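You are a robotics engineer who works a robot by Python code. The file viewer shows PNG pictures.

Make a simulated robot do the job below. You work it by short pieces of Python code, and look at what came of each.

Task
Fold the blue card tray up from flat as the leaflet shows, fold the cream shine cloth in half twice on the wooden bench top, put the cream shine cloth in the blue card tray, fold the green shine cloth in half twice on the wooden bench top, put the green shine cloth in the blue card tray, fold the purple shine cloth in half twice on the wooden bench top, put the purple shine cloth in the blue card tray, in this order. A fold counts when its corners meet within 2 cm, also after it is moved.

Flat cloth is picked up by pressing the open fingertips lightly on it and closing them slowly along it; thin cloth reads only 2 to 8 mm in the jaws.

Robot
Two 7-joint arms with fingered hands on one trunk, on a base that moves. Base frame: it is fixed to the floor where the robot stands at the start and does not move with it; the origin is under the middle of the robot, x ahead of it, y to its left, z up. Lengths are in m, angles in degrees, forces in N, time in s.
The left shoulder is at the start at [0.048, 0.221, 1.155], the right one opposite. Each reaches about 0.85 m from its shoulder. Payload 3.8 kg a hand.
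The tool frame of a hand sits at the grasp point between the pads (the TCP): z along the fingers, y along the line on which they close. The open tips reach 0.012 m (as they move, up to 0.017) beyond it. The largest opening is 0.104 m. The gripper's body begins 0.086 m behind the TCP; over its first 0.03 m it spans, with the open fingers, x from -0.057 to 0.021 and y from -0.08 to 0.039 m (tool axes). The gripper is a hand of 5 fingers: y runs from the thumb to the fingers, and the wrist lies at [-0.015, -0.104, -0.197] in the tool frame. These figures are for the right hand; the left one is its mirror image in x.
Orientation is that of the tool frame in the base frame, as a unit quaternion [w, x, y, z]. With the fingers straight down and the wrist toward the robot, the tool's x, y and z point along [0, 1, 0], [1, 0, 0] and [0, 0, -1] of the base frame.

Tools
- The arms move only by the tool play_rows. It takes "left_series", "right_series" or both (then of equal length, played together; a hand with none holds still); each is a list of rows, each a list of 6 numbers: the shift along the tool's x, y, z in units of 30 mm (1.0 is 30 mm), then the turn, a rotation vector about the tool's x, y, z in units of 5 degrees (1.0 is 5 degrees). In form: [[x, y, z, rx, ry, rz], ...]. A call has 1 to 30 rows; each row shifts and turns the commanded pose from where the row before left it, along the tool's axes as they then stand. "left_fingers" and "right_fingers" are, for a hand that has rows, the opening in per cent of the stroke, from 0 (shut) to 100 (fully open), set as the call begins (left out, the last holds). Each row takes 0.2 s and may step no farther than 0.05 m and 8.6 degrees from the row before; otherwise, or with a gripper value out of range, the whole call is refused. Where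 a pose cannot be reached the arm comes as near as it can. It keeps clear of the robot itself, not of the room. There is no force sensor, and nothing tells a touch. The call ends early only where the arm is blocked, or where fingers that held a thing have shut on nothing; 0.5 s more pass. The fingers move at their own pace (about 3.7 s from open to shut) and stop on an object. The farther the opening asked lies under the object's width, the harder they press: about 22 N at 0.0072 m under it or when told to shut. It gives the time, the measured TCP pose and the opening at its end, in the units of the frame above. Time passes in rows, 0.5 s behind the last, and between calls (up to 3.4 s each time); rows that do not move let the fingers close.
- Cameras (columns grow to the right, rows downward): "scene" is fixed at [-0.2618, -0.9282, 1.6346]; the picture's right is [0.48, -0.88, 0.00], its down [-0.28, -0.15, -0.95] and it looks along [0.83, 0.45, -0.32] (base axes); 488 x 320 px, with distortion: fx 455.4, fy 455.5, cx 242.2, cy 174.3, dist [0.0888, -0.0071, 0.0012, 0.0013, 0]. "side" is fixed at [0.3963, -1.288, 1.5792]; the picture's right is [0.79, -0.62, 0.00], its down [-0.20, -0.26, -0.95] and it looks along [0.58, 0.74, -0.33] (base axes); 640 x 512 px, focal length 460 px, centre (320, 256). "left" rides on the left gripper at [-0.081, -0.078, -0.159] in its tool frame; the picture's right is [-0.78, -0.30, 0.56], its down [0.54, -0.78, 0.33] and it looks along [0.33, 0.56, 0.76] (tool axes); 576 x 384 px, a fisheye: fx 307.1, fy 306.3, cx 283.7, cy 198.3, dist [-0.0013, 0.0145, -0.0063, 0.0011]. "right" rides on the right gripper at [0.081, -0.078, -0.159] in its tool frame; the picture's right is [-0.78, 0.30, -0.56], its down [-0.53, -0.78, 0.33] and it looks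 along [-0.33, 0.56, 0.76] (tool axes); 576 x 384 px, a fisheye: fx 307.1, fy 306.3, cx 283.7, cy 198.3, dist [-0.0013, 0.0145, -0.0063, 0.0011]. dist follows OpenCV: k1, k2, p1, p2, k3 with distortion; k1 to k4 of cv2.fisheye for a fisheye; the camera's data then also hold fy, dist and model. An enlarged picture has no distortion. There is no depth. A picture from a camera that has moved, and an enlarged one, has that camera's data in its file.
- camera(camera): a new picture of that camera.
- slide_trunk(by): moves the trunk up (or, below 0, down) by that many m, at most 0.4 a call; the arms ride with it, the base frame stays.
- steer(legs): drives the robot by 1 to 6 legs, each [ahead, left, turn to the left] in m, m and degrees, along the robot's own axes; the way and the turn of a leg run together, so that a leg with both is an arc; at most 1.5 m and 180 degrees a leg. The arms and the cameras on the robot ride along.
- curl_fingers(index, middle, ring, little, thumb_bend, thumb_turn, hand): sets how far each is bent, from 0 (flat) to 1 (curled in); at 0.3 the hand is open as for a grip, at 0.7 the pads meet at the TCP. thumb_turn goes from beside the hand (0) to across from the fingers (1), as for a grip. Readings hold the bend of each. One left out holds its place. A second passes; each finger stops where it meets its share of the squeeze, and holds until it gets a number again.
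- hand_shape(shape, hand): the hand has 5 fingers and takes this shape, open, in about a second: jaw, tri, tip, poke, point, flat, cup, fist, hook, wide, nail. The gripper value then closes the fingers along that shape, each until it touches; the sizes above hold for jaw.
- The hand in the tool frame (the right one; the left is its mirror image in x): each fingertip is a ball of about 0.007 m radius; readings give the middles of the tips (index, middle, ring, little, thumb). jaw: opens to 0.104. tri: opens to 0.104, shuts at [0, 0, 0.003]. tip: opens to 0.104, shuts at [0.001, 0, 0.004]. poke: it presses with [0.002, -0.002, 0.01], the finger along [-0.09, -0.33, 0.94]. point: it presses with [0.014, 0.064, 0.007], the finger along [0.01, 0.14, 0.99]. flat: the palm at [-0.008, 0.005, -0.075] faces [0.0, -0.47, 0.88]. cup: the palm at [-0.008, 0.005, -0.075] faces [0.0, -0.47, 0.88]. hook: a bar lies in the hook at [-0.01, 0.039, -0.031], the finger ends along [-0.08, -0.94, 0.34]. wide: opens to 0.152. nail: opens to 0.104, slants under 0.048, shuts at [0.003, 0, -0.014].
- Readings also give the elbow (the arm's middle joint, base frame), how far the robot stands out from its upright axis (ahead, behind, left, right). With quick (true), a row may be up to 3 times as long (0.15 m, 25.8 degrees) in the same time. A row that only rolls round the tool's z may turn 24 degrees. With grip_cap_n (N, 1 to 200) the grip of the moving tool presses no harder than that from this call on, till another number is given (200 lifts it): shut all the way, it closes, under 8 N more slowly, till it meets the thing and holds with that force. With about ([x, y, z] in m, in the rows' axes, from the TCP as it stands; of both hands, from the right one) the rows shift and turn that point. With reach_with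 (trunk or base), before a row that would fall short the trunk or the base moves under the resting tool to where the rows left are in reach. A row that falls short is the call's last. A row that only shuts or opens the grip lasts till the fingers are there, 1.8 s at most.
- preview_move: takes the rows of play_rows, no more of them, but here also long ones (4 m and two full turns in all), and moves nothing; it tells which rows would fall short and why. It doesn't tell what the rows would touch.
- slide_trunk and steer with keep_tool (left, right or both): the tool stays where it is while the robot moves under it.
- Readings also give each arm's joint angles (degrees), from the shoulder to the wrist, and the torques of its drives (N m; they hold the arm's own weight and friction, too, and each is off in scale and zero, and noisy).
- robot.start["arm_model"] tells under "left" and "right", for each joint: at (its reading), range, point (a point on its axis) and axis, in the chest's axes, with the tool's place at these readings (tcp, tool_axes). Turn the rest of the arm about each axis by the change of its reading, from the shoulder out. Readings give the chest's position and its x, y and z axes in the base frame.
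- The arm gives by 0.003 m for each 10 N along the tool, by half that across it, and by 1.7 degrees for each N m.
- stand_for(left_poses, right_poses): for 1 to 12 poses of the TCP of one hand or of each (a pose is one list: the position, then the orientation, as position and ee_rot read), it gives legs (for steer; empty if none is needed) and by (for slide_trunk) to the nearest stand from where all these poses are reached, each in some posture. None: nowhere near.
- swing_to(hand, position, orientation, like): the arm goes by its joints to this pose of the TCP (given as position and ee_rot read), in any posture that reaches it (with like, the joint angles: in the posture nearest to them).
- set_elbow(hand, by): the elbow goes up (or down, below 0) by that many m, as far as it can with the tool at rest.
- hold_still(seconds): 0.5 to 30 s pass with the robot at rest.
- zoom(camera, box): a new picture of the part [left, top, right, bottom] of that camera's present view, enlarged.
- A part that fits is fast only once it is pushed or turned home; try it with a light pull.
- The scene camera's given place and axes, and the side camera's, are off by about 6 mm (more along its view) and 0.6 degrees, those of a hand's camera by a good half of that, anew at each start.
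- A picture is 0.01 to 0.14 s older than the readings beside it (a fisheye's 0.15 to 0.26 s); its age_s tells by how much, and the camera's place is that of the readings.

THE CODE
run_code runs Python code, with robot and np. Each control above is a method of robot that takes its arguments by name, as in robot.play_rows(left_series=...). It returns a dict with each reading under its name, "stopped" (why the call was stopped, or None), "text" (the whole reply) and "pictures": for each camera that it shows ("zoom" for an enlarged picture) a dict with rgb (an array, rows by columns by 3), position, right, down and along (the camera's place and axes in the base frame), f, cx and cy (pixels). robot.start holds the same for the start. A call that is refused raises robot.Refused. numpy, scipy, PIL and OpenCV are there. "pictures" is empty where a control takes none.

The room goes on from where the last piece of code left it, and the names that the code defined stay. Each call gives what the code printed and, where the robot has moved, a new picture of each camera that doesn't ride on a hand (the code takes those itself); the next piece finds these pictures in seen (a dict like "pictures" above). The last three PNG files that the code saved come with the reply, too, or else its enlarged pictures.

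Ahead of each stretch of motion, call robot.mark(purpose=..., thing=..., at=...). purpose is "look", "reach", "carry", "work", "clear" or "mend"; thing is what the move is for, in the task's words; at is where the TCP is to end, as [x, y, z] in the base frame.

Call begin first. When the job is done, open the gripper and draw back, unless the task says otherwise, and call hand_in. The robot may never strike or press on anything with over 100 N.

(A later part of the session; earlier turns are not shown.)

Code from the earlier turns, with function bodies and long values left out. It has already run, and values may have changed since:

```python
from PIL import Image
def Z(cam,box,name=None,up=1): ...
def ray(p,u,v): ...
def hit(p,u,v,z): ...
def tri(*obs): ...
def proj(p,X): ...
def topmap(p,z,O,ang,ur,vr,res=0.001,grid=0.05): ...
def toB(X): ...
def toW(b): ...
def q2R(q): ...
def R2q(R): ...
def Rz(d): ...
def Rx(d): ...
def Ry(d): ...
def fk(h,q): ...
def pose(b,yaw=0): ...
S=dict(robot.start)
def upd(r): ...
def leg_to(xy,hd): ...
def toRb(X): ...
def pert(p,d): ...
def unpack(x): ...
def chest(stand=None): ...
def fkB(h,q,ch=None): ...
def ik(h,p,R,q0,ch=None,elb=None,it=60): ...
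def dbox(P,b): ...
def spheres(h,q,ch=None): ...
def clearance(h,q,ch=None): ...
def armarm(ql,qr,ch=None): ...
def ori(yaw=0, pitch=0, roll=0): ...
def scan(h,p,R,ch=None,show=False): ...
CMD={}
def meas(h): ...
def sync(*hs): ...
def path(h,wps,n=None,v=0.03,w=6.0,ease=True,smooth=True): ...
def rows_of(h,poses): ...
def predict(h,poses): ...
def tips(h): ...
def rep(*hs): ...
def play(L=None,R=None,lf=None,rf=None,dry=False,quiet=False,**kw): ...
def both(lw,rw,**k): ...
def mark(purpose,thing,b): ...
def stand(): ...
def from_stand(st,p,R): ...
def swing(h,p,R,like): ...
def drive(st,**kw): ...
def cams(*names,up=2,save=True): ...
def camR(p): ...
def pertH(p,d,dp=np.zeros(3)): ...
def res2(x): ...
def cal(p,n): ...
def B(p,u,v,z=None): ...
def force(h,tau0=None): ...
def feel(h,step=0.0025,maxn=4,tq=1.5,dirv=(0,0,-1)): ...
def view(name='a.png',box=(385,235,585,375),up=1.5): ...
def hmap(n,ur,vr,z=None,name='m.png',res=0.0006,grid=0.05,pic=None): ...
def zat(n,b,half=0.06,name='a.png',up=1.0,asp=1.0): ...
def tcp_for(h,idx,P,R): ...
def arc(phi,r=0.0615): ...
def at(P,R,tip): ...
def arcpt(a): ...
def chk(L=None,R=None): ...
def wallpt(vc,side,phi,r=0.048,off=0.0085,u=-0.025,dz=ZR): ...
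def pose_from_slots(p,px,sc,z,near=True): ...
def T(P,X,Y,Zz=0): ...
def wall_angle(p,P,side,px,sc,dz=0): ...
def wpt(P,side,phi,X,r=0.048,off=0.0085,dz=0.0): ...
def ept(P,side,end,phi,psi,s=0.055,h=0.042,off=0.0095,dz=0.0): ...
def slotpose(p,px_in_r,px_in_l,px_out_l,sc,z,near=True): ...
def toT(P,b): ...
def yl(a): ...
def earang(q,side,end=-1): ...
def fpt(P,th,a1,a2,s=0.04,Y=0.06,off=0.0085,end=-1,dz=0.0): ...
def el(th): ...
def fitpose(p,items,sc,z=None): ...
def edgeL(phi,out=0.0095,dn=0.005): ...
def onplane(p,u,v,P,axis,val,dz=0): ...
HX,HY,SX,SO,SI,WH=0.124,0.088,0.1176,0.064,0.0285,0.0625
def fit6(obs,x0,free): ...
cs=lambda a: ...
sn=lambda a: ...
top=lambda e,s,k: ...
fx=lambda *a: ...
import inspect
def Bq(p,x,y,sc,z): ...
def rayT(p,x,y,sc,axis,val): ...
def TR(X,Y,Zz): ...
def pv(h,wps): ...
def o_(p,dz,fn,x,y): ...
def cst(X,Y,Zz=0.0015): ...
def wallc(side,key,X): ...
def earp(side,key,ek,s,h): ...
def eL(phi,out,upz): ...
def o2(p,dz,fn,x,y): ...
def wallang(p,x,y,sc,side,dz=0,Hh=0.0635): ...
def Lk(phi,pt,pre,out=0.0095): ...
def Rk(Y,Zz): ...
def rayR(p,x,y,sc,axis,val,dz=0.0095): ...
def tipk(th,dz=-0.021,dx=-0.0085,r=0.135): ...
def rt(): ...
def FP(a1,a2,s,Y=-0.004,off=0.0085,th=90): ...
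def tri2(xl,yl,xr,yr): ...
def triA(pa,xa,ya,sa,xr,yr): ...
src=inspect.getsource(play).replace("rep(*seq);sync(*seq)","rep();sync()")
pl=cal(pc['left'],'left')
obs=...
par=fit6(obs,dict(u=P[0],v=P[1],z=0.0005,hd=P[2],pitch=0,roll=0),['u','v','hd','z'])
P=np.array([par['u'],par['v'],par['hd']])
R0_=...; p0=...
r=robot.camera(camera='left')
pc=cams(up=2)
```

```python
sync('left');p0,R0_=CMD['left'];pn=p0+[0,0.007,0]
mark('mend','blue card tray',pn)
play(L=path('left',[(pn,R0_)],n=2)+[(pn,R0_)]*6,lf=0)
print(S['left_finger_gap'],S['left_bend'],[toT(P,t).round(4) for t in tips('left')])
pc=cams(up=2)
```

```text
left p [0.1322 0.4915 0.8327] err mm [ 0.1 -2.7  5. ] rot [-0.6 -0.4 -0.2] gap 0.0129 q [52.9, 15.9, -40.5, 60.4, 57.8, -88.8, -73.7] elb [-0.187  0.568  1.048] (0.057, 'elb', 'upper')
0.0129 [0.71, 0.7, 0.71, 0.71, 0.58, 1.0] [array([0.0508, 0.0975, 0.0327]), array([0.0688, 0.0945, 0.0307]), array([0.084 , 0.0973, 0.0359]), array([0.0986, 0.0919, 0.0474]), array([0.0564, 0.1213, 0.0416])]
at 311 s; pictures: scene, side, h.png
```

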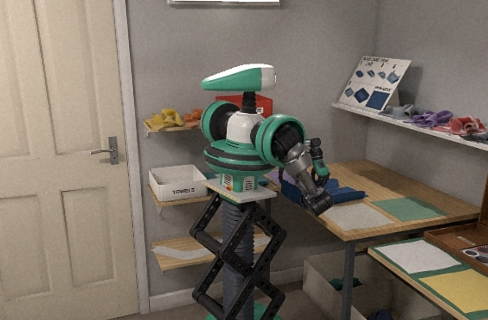

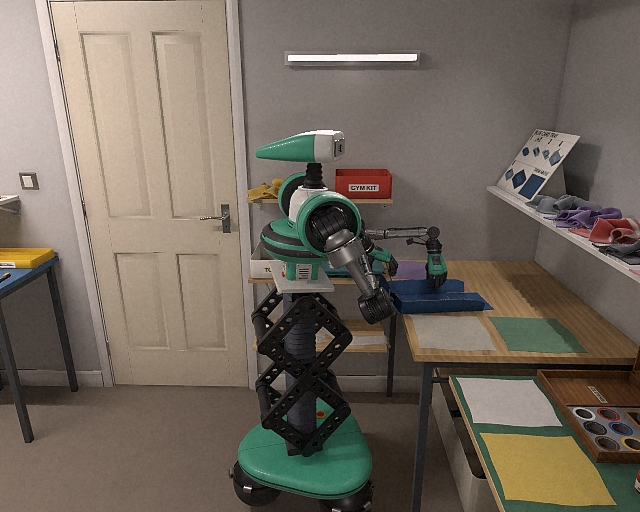

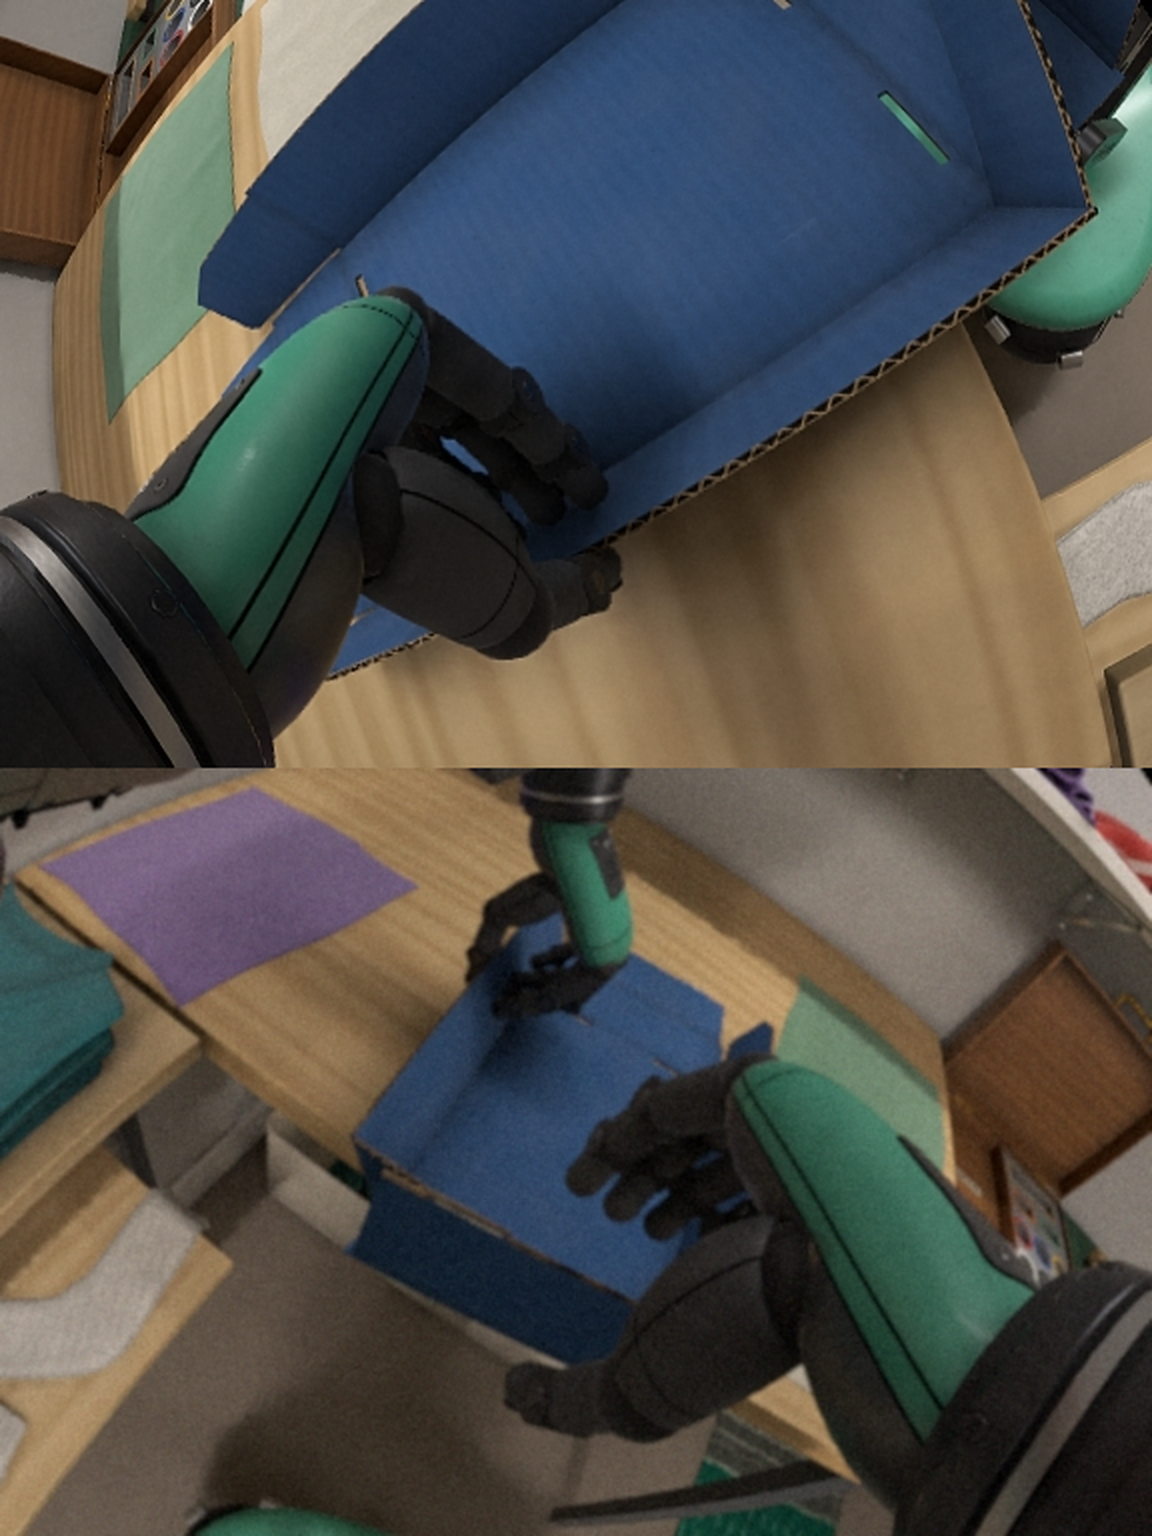

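```python
p0,R0_=CMD['left'];pn=p0+[0.030,0.004,0.007]
mark('carry','blue card tray',pn)
play(L=path('left',[(p0+[0.008,0,0.005],R0_),(pn,R0_)],n=6))
print(S['left_finger_gap'],S['left_bend'],[toT(P,t).round(4) for t in tips('left')])
pc=cams(up=2);view('a.png',(365,245,485,335),1.5)
```

```text
left p [0.1613 0.4972 0.8376] err mm [-0.8 -0.9  2.9] rot [-0.4 -0.2 -0.1] gap 0.0053 q [59.7, 10.6, -40.8, 46.5, 57.3, -87.0, -78.7] elb [-0.158  0.548  1.073] (0.061, 'elb', 'upper')
0.0053 [0.71, 0.71, 0.72, 0.72, 0.62, 1.0] [array([0.0822, 0.1036, 0.0382]), array([0.0966, 0.1005, 0.038 ]), array([0.1123, 0.1016, 0.0446]), array([0.1279, 0.0964, 0.053 ]), array([0.0861, 0.1177, 0.0449])]
at 313 s; pictures: scene, side, h.png, a.png
```

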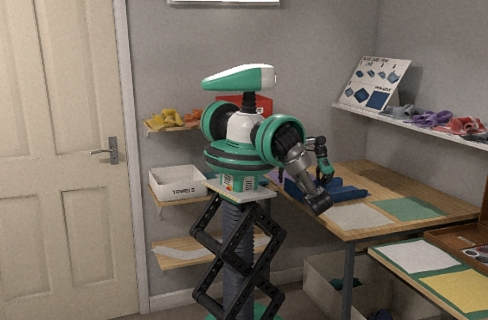

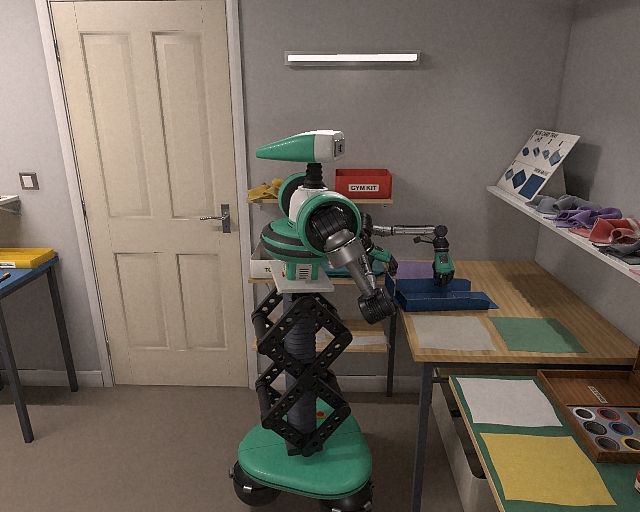

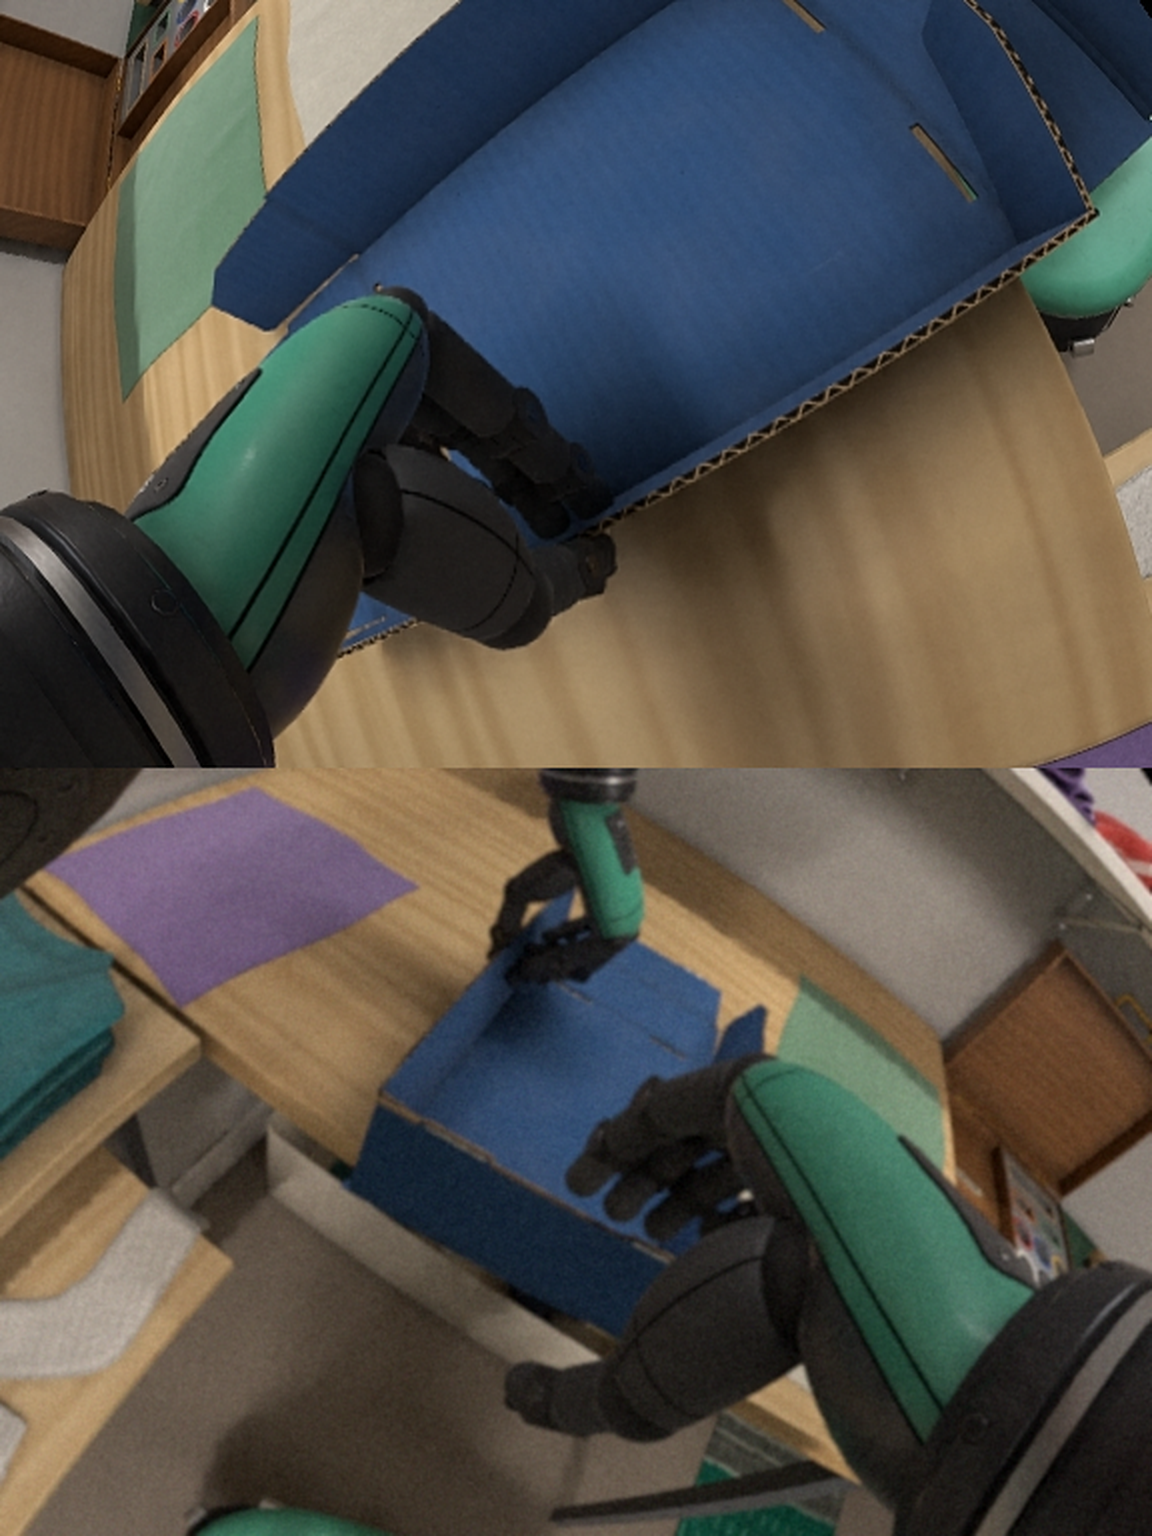

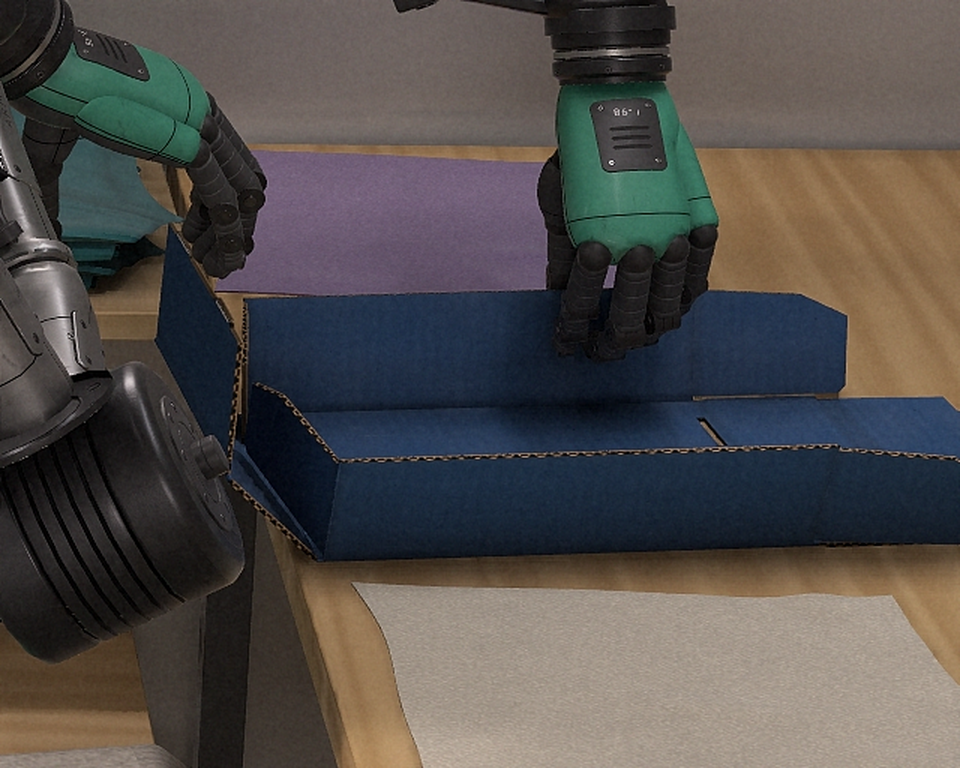

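```python
pl=cal(pc['left'],'left');prr=cal(pc['right'],'right')
obs=[o2(pl,0,cst(-SX,-SI),821,30),o2(pl,0,cst(-SX,SI),917,126),o2(pl,0,cst(-SX,SO),972,199),o2(pl,0,cst(SX,-SO),377,286)]
par=fit6(obs,dict(u=P[0]+0.03,v=P[1],z=0.0005,hd=P[2],pitch=0,roll=0),['u','v','hd','z']);P=np.array([par['u'],par['v'],par['hd']]);hd=P[2]
print(toT(P,CMD['left'][0]).round(4),wallang(pl,1097,212,2,1),wallang(pl,620,516,2,1),wallang(pl,455,5,2,-1),wallang(pl,268,198,2,-1))
print('hinge2 left',rayR(prr,348,1186-768,2,2,0.050),'tip left',rayR(prr,383,1097-768,2,2,0.115),rayR(prr,560,1195-768,2,2,0.115))
ps=view(None,(365,245,485,335));sc=1.5
for nm,x,y,Y in(('base corner',318,561,-0.0895),('hinge2',230,478,-0.0895),('tip',243,345,-0.0835),('wall top',338,461,-0.105),('ear tip',257,383,-0.03)): print(nm,rayR(ps,x,y,sc,1,Y,0))
print(rt())
```

```text
{'u': 0.1157, 'v': 0.4043, 'z': 0.0006, 'hd': 6.4127, 'pitch': 0.0, 'roll': 0.0} res mm [ 0.5  0.7 -1.1 -0.   0.9 -0.4 -0.3 -0.1]
[0.0565 0.088  0.0387] (array([-0.1205,  0.0996,  0.0624]), np.float64(79.5)) (array([0.0333, 0.0985, 0.0626]), np.float64(80.5)) (array([-0.0035, -0.1092,  0.0599]), np.float64(70.5)) (array([ 0.1184, -0.1021,  0.0619]), np.float64(77.2))
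hinge2 left [-0.1678  0.0845  0.05  ] tip left [-0.1627  0.079   0.115 ] [-0.1625  0.0027  0.115 ]
base corner [-0.1209 -0.0895  0.0055]
hinge2 [-0.1659 -0.0895  0.0509]
tip [-0.1615 -0.0835  0.1166]
wall top [-0.1185 -0.105   0.065 ]
ear tip [-0.1401 -0.03    0.0736]
[[-0.1676, 0.0033, 0.1379], [-0.1644, -0.0134, 0.134], [-0.1637, -0.0302, 0.1319], [-0.1615, -0.0472, 0.1412], [-0.2394, -0.0078, 0.1288]]
at 313 s; pictures: 497_zoom.png
```

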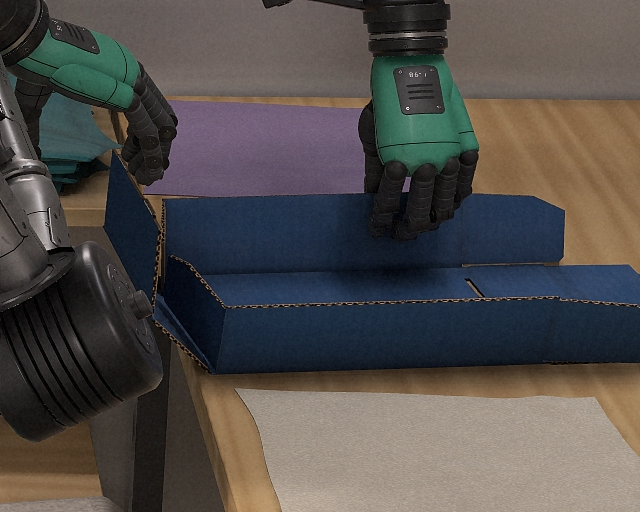

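```python
tpM=np.array([-0.0105,0.037,0.0035])
def FK(th,rl,pt,s=0.04,y=0.037,roll=12,Y=-0.016): return at(FP(rl*0.52,rl*0.48,s,Y=Y,th=th),ori(hd,pt,roll),(-0.0105,y,0.0035))
w1=at(TR(-0.180,-0.016,0.127),ori(hd,2,13),tpM);w2=at(TR(-0.180,-0.016,0.104),ori(hd,3,13),tpM)
ws=[w1,w2,FK(62,57,7,s=0.044),FK(72,70,12,s=0.042),FK(80,86,20)]
print([toT(P,w[0]+w[1]@tpM-[0,0,0.0095]).round(4) for w in ws])
t=pv('right',ws);print(t[:200])
R=path('right',ws,v=0.014)
if t.startswith('every') and chk(None,R):
    mark('work','blue card tray',R[-1][0])
    play(R=R);rep('left');print(rt())
    pc=cams(up=2);view('a.png',(365,245,465,325),1.5)
```

```text
[array([-0.18 , -0.016,  0.127]), array([-0.18 , -0.016,  0.104]), array([-0.1369, -0.016 ,  0.1071]), array([-0.1104, -0.016 ,  0.101 ]), array([-0.0908, -0.016 ,  0.0875])]
every row is in reach | right fingertips at the last pose, as now bent (base frame): [[1.724, -0.179, 0.894], [1.717, -0.194, 0.891], [1.707, -0.208, 0.891], [1.697, -0.221, 0.901], [1.664, -0.145, 0.
 chk right err 0.0 (0.135, 'palm2', 'bench') [ 33.  20. -78. 120. -24. -92.  88.] [-0.121 -0.011  0.973]
 armarm (0.019, 'elb', 'cam')
right p [-0.0116  0.3825  0.8864] err mm [-1.4 -1.2  0.8] rot [ 0.1 -0.3 -0.1] gap 0.0607 q [33.3, 20.1, -78.6, 120.1, -24.3, -92.2, 88.2] elb [-0.118 -0.011  0.973] (0.136, 'palm2', 'bench')
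left p [0.1614 0.4972 0.8376] err mm [-0.6 -0.9  2.9] rot [-0.3 -0.1 -0.1] gap 0.0053 q [59.7, 10.7, -40.8, 46.7, 57.3, -87.1, -78.6] elb [-0.158  0.548  1.073] (0.061, 'elb', 'upper')
[[-0.0947, -0.0006, 0.0913], [-0.0919, -0.0176, 0.0886], [-0.0913, -0.0335, 0.0893], [-0.0935, -0.0512, 0.097], [-0.1628, -0.0071, 0.0651]]
at 316 s; pictures: scene, side, h.png, a.png
```

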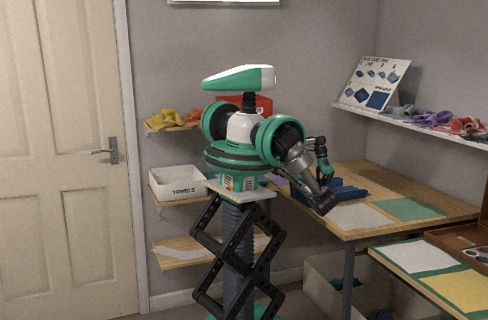

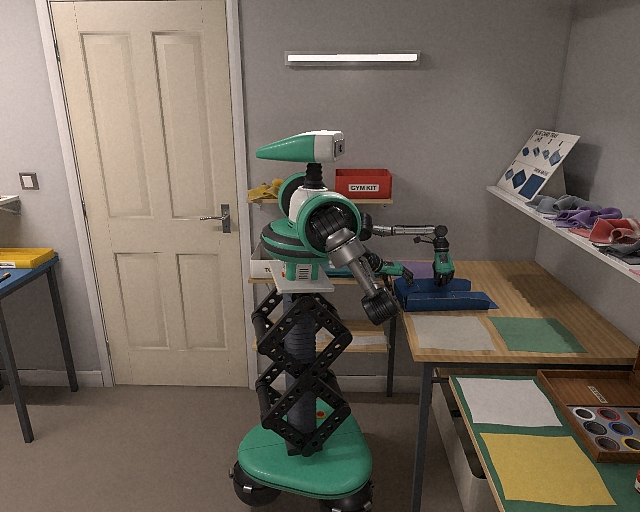

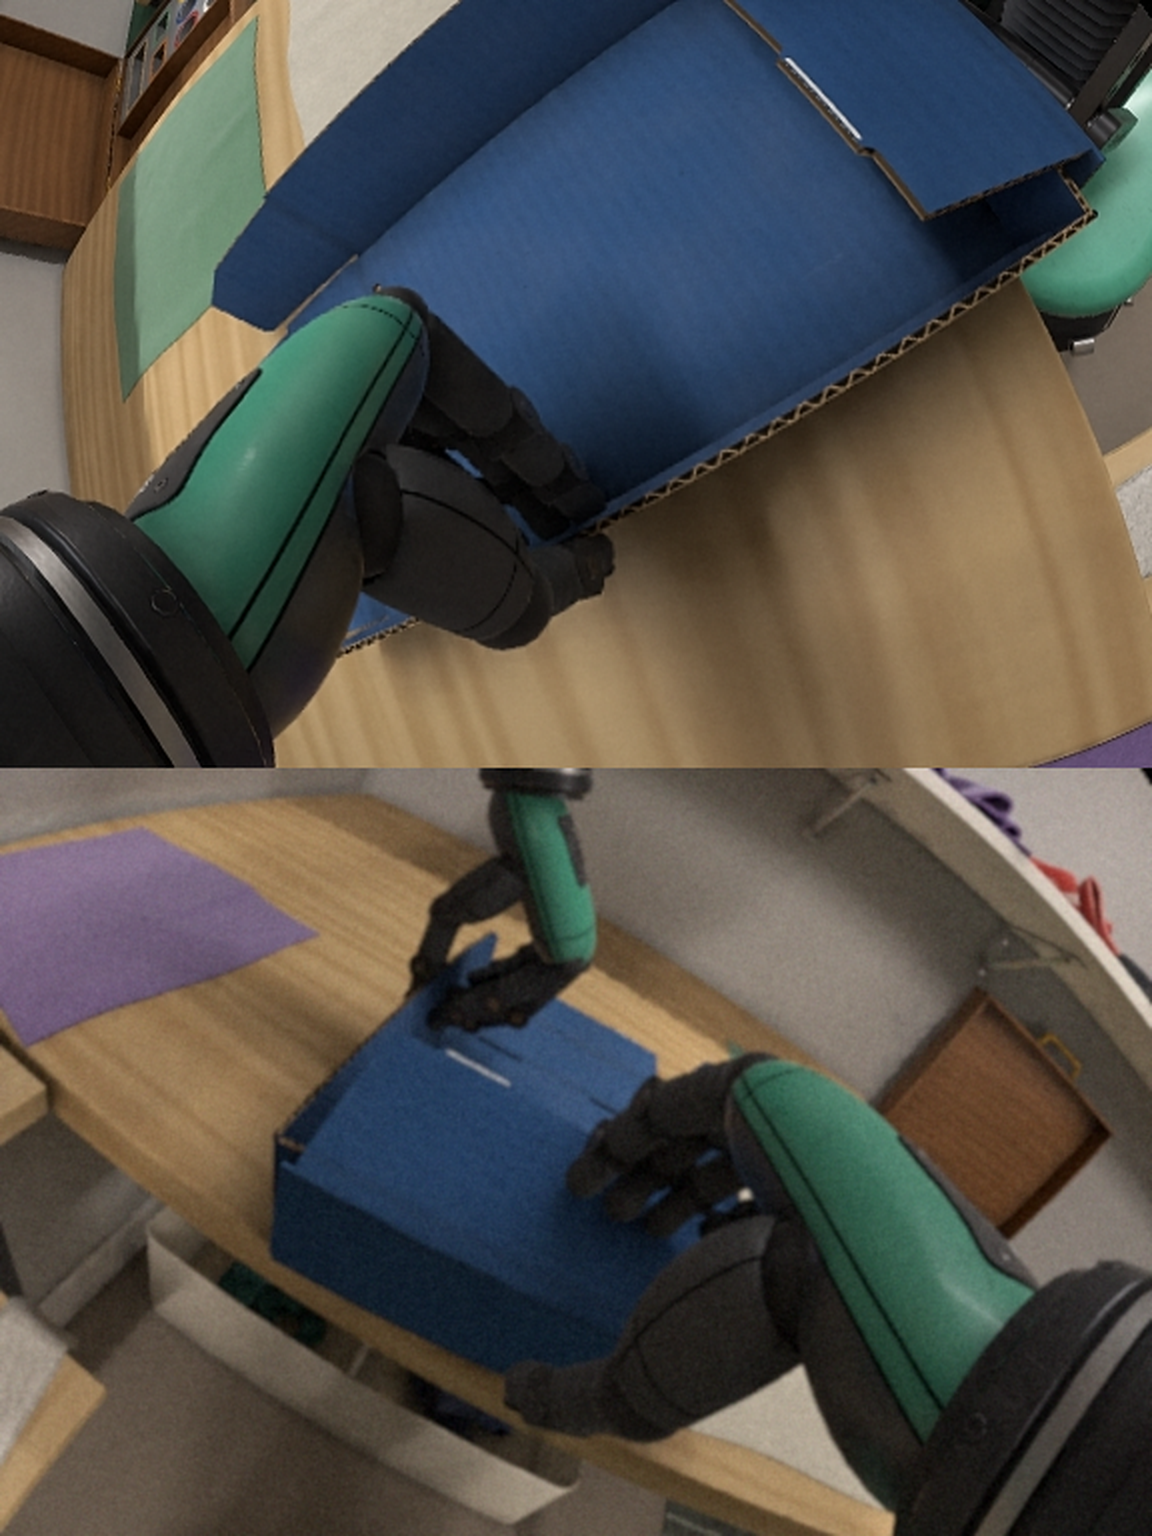

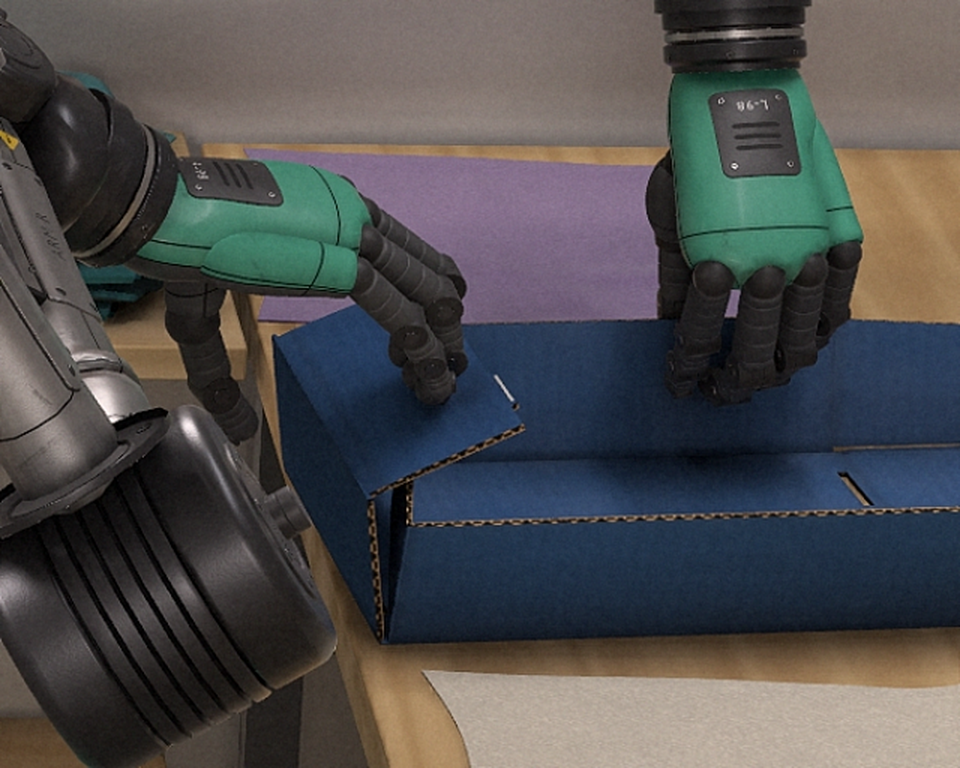

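```python
R=[];n=6
for i in range(1,n+1):
    f=i/n;y=max(0.037-0.0142*max(0,i*0.2-0.1),0.029)
    R.append(FK(82+4*f,86+24*f,20+1*f,s=0.04,y=y))
print([toT(P,w[0]+w[1]@np.array([-0.0105,0.029,0.0035])-[0,0,0.0095]).round(4) for w in R[-1:]],toT(P,R[-1][0]+R[-1][1]@np.array([0,-0.029,0.003])-[0,0,0.0095]))
if chk(None,R):
    mark('work','blue card tray',R[-1][0])
    play(R=R,rf=41);rep('left');print(rt())
    pc=cams(up=2);view('a.png',(380,265,450,321),1.5)
```

```text
[array([-0.0783, -0.016 ,  0.0658])] [-0.1334 -0.0058  0.0475]
 chk right err 0.0 (0.113, 'palm2', 'bench') [ 34.  21. -78. 115. -24. -87.  90.] [-0.117 -0.014  0.975]
 armarm (0.024, 'elb', 'cam')
right p [0.0089 0.3847 0.8718] err mm [-0.9 -1.3  5.7] rot [ 0.1 -1.  -0.1] gap 0.0436 q [33.4, 20.7, -78.1, 116.1, -25.5, -87.6, 89.5] elb [-0.117 -0.014  0.974] (0.119, 'palm2', 'bench')
left p [0.1613 0.4953 0.8379] err mm [-0.8 -2.9  3.2] rot [-0.3 -0.1 -0.1] gap 0.0043 q [59.7, 10.5, -40.9, 46.6, 57.2, -87.0, -78.6] elb [-0.158  0.547  1.073] (0.063, 'elb', 'upper')
[[-0.0816, -0.0008, 0.0744], [-0.078, -0.0181, 0.0722], [-0.0797, -0.0336, 0.0721], [-0.0808, -0.0524, 0.0803], [-0.1363, -0.0069, 0.0531]]
at 317 s; pictures: scene, side, h.png, a.png
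```

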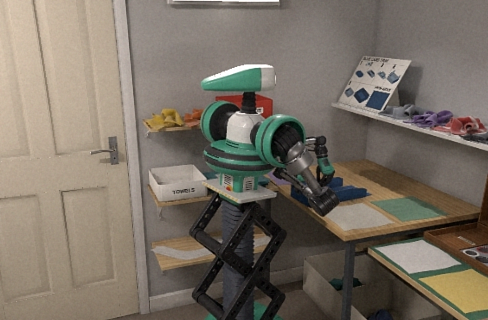

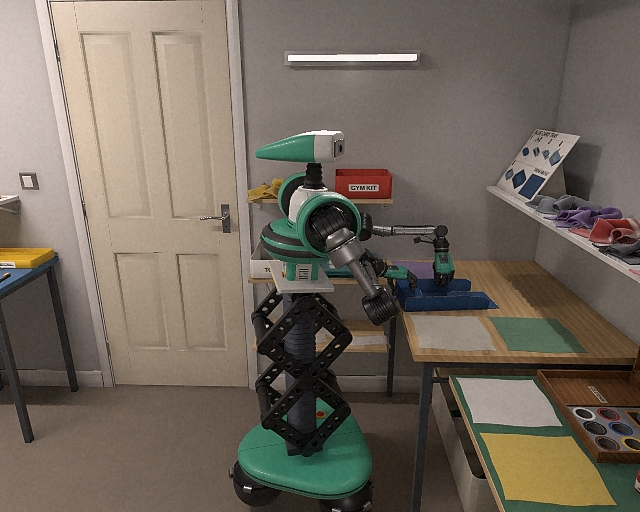

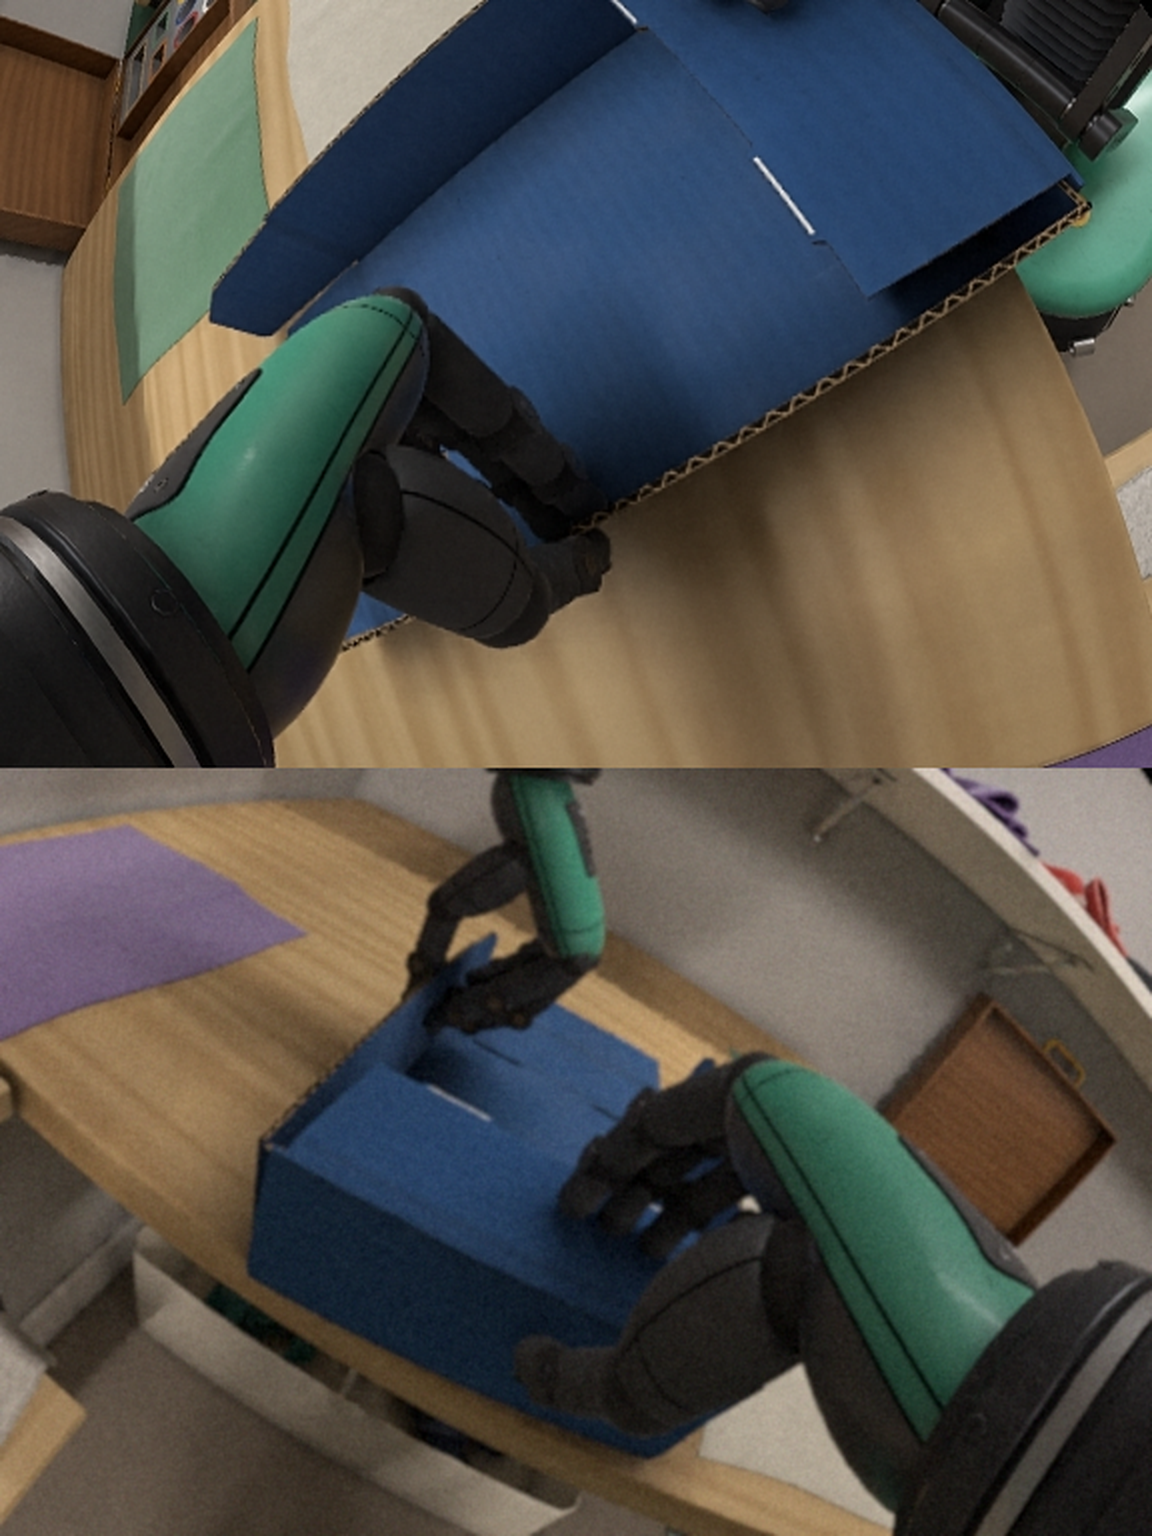

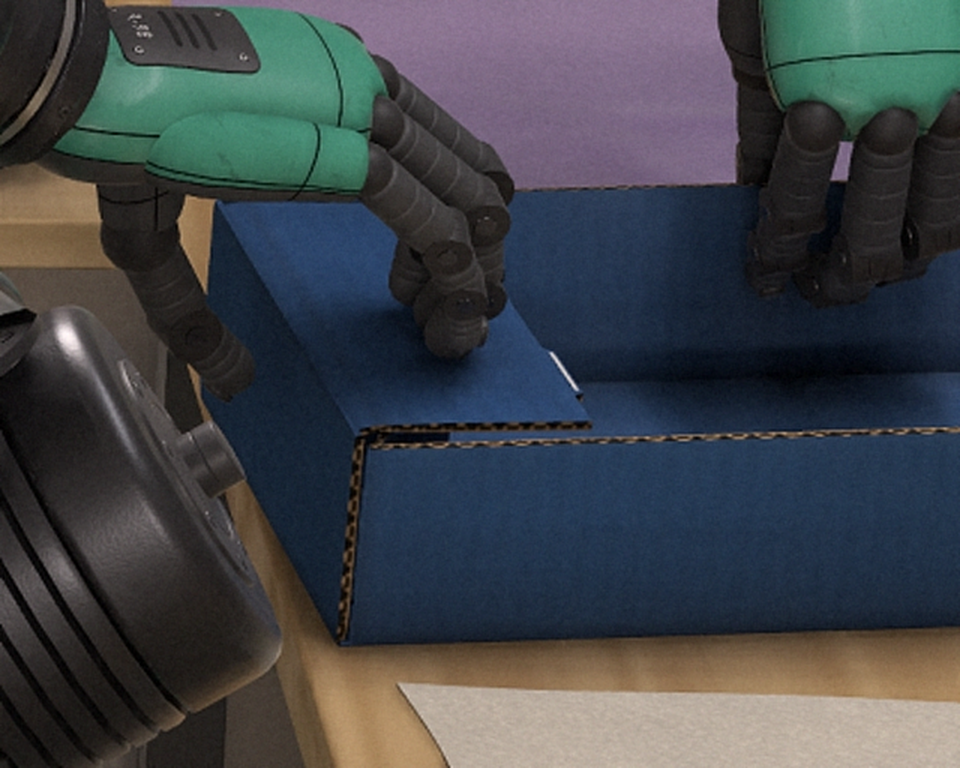

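```python
ps=cal(Z('side',[398,286,428,310],None),'side')
def enh(p,name,up=1.5,g=0.55):
    a=(255*(p['rgb']/255.)**g).astype(np.uint8);im=Image.fromarray(a);im.resize((int(im.width*up),int(im.height*up)),Image.LANCZOS).save(name)
enh(ps,'a.png')
pA=cal(Z('left',[420,60,576,190],None),'left');enh(pA,'b.png')
pC=zat('scene',T(P,-0.1,-0.04,0.04),0.08,None,asp=1.5);enh(pC,'c.png',2)
```

```text
at 317 s; pictures: a.png, b.png, c.png
```

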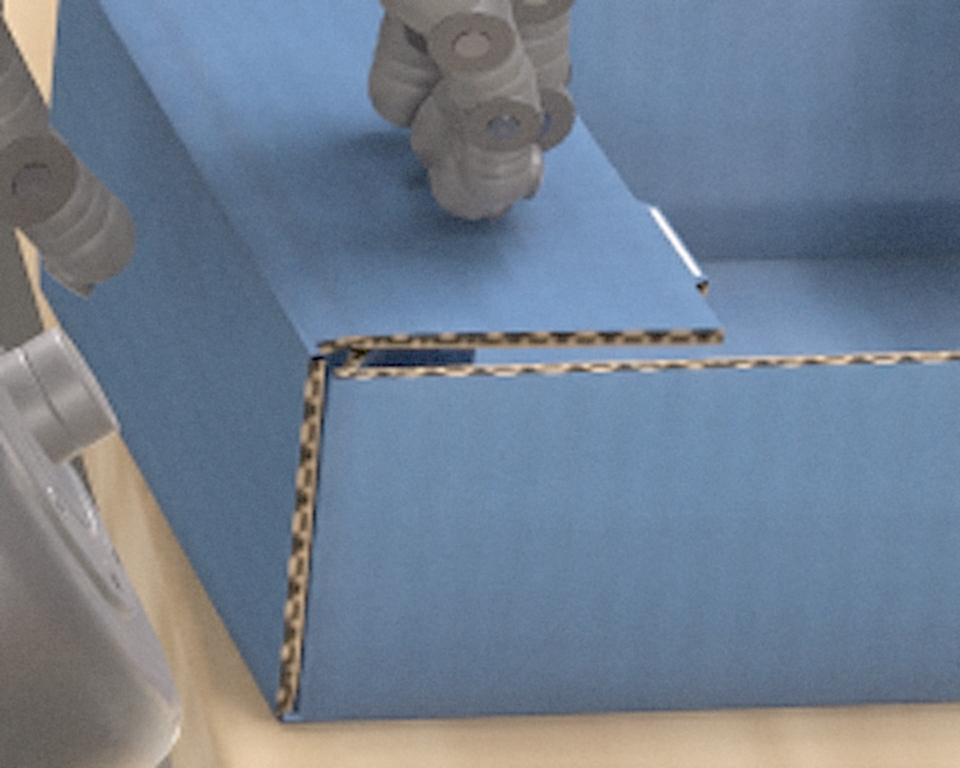

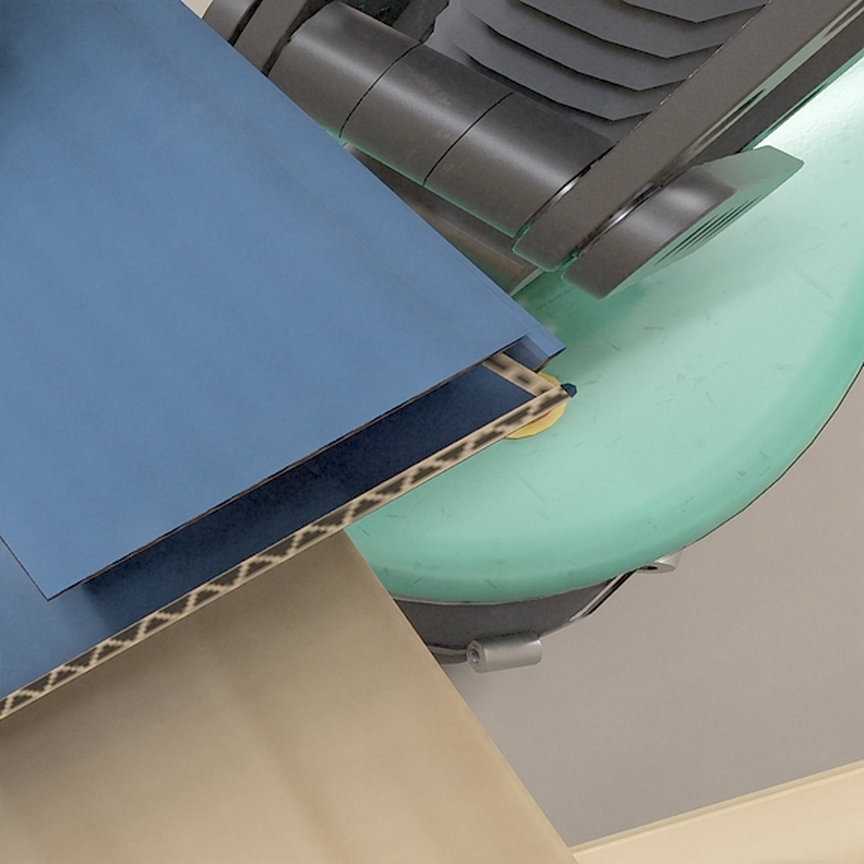

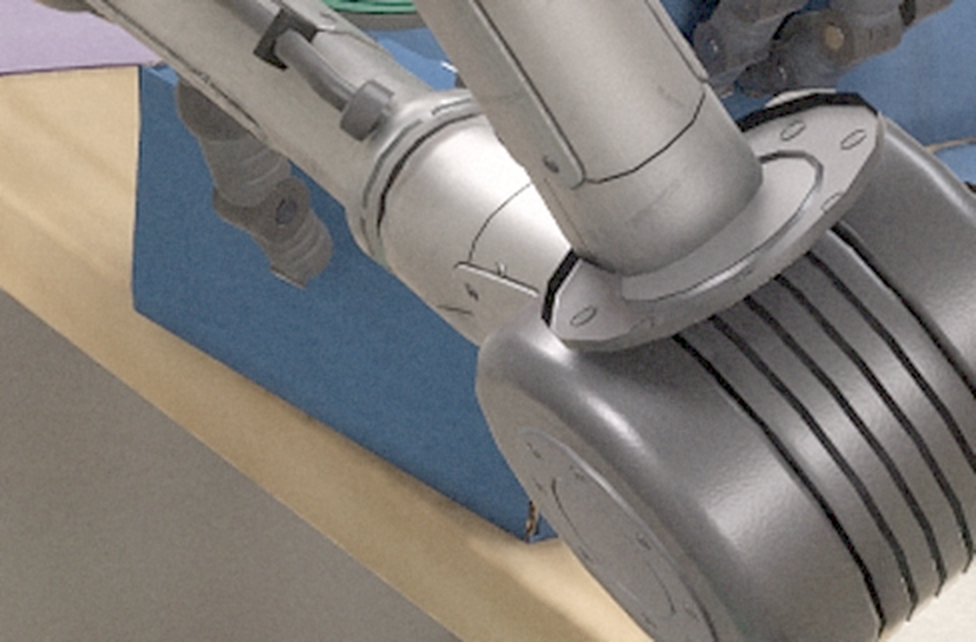

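```python
p0,R0_=CMD['right'];ex=Rz(hd)[:,0]
R=path('right',[(p0-0.010*ex+[0,0,0.001],R0_),(p0-0.012*ex+[0,0,0.009],R0_)],n=5)
mark('mend','blue card tray',R[-1][0])
play(R=R);rep('left');print(rt())
ps=cal(Z('side',[394,286,428,312],None),'side');enh(ps,'a.png')
pc=cams(up=1.5)
```

```text
right p [-0.0028  0.3839  0.8758] err mm [-0.6 -0.7  0.7] rot [ 0.1 -0.4  0.1] gap 0.0416 q [32.6, 20.4, -78.4, 117.9, -25.8, -89.4, 88.9] elb [-0.121 -0.013  0.972] (0.124, 'palm2', 'bench')
left p [0.1614 0.4957 0.8377] err mm [-0.7 -2.4  3. ] rot [-0.3 -0.1 -0.1] gap 0.0043 q [59.7, 10.6, -40.9, 46.8, 57.2, -87.1, -78.5] elb [-0.158  0.547  1.072] (0.062, 'elb', 'upper')
[[-0.0932, -0.0001, 0.0781], [-0.0945, -0.0167, 0.0748], [-0.0912, -0.033, 0.0758], [-0.0922, -0.0517, 0.084], [-0.1459, -0.0069, 0.0571]]
at 319 s; pictures: scene, side, a.png, h.png
```

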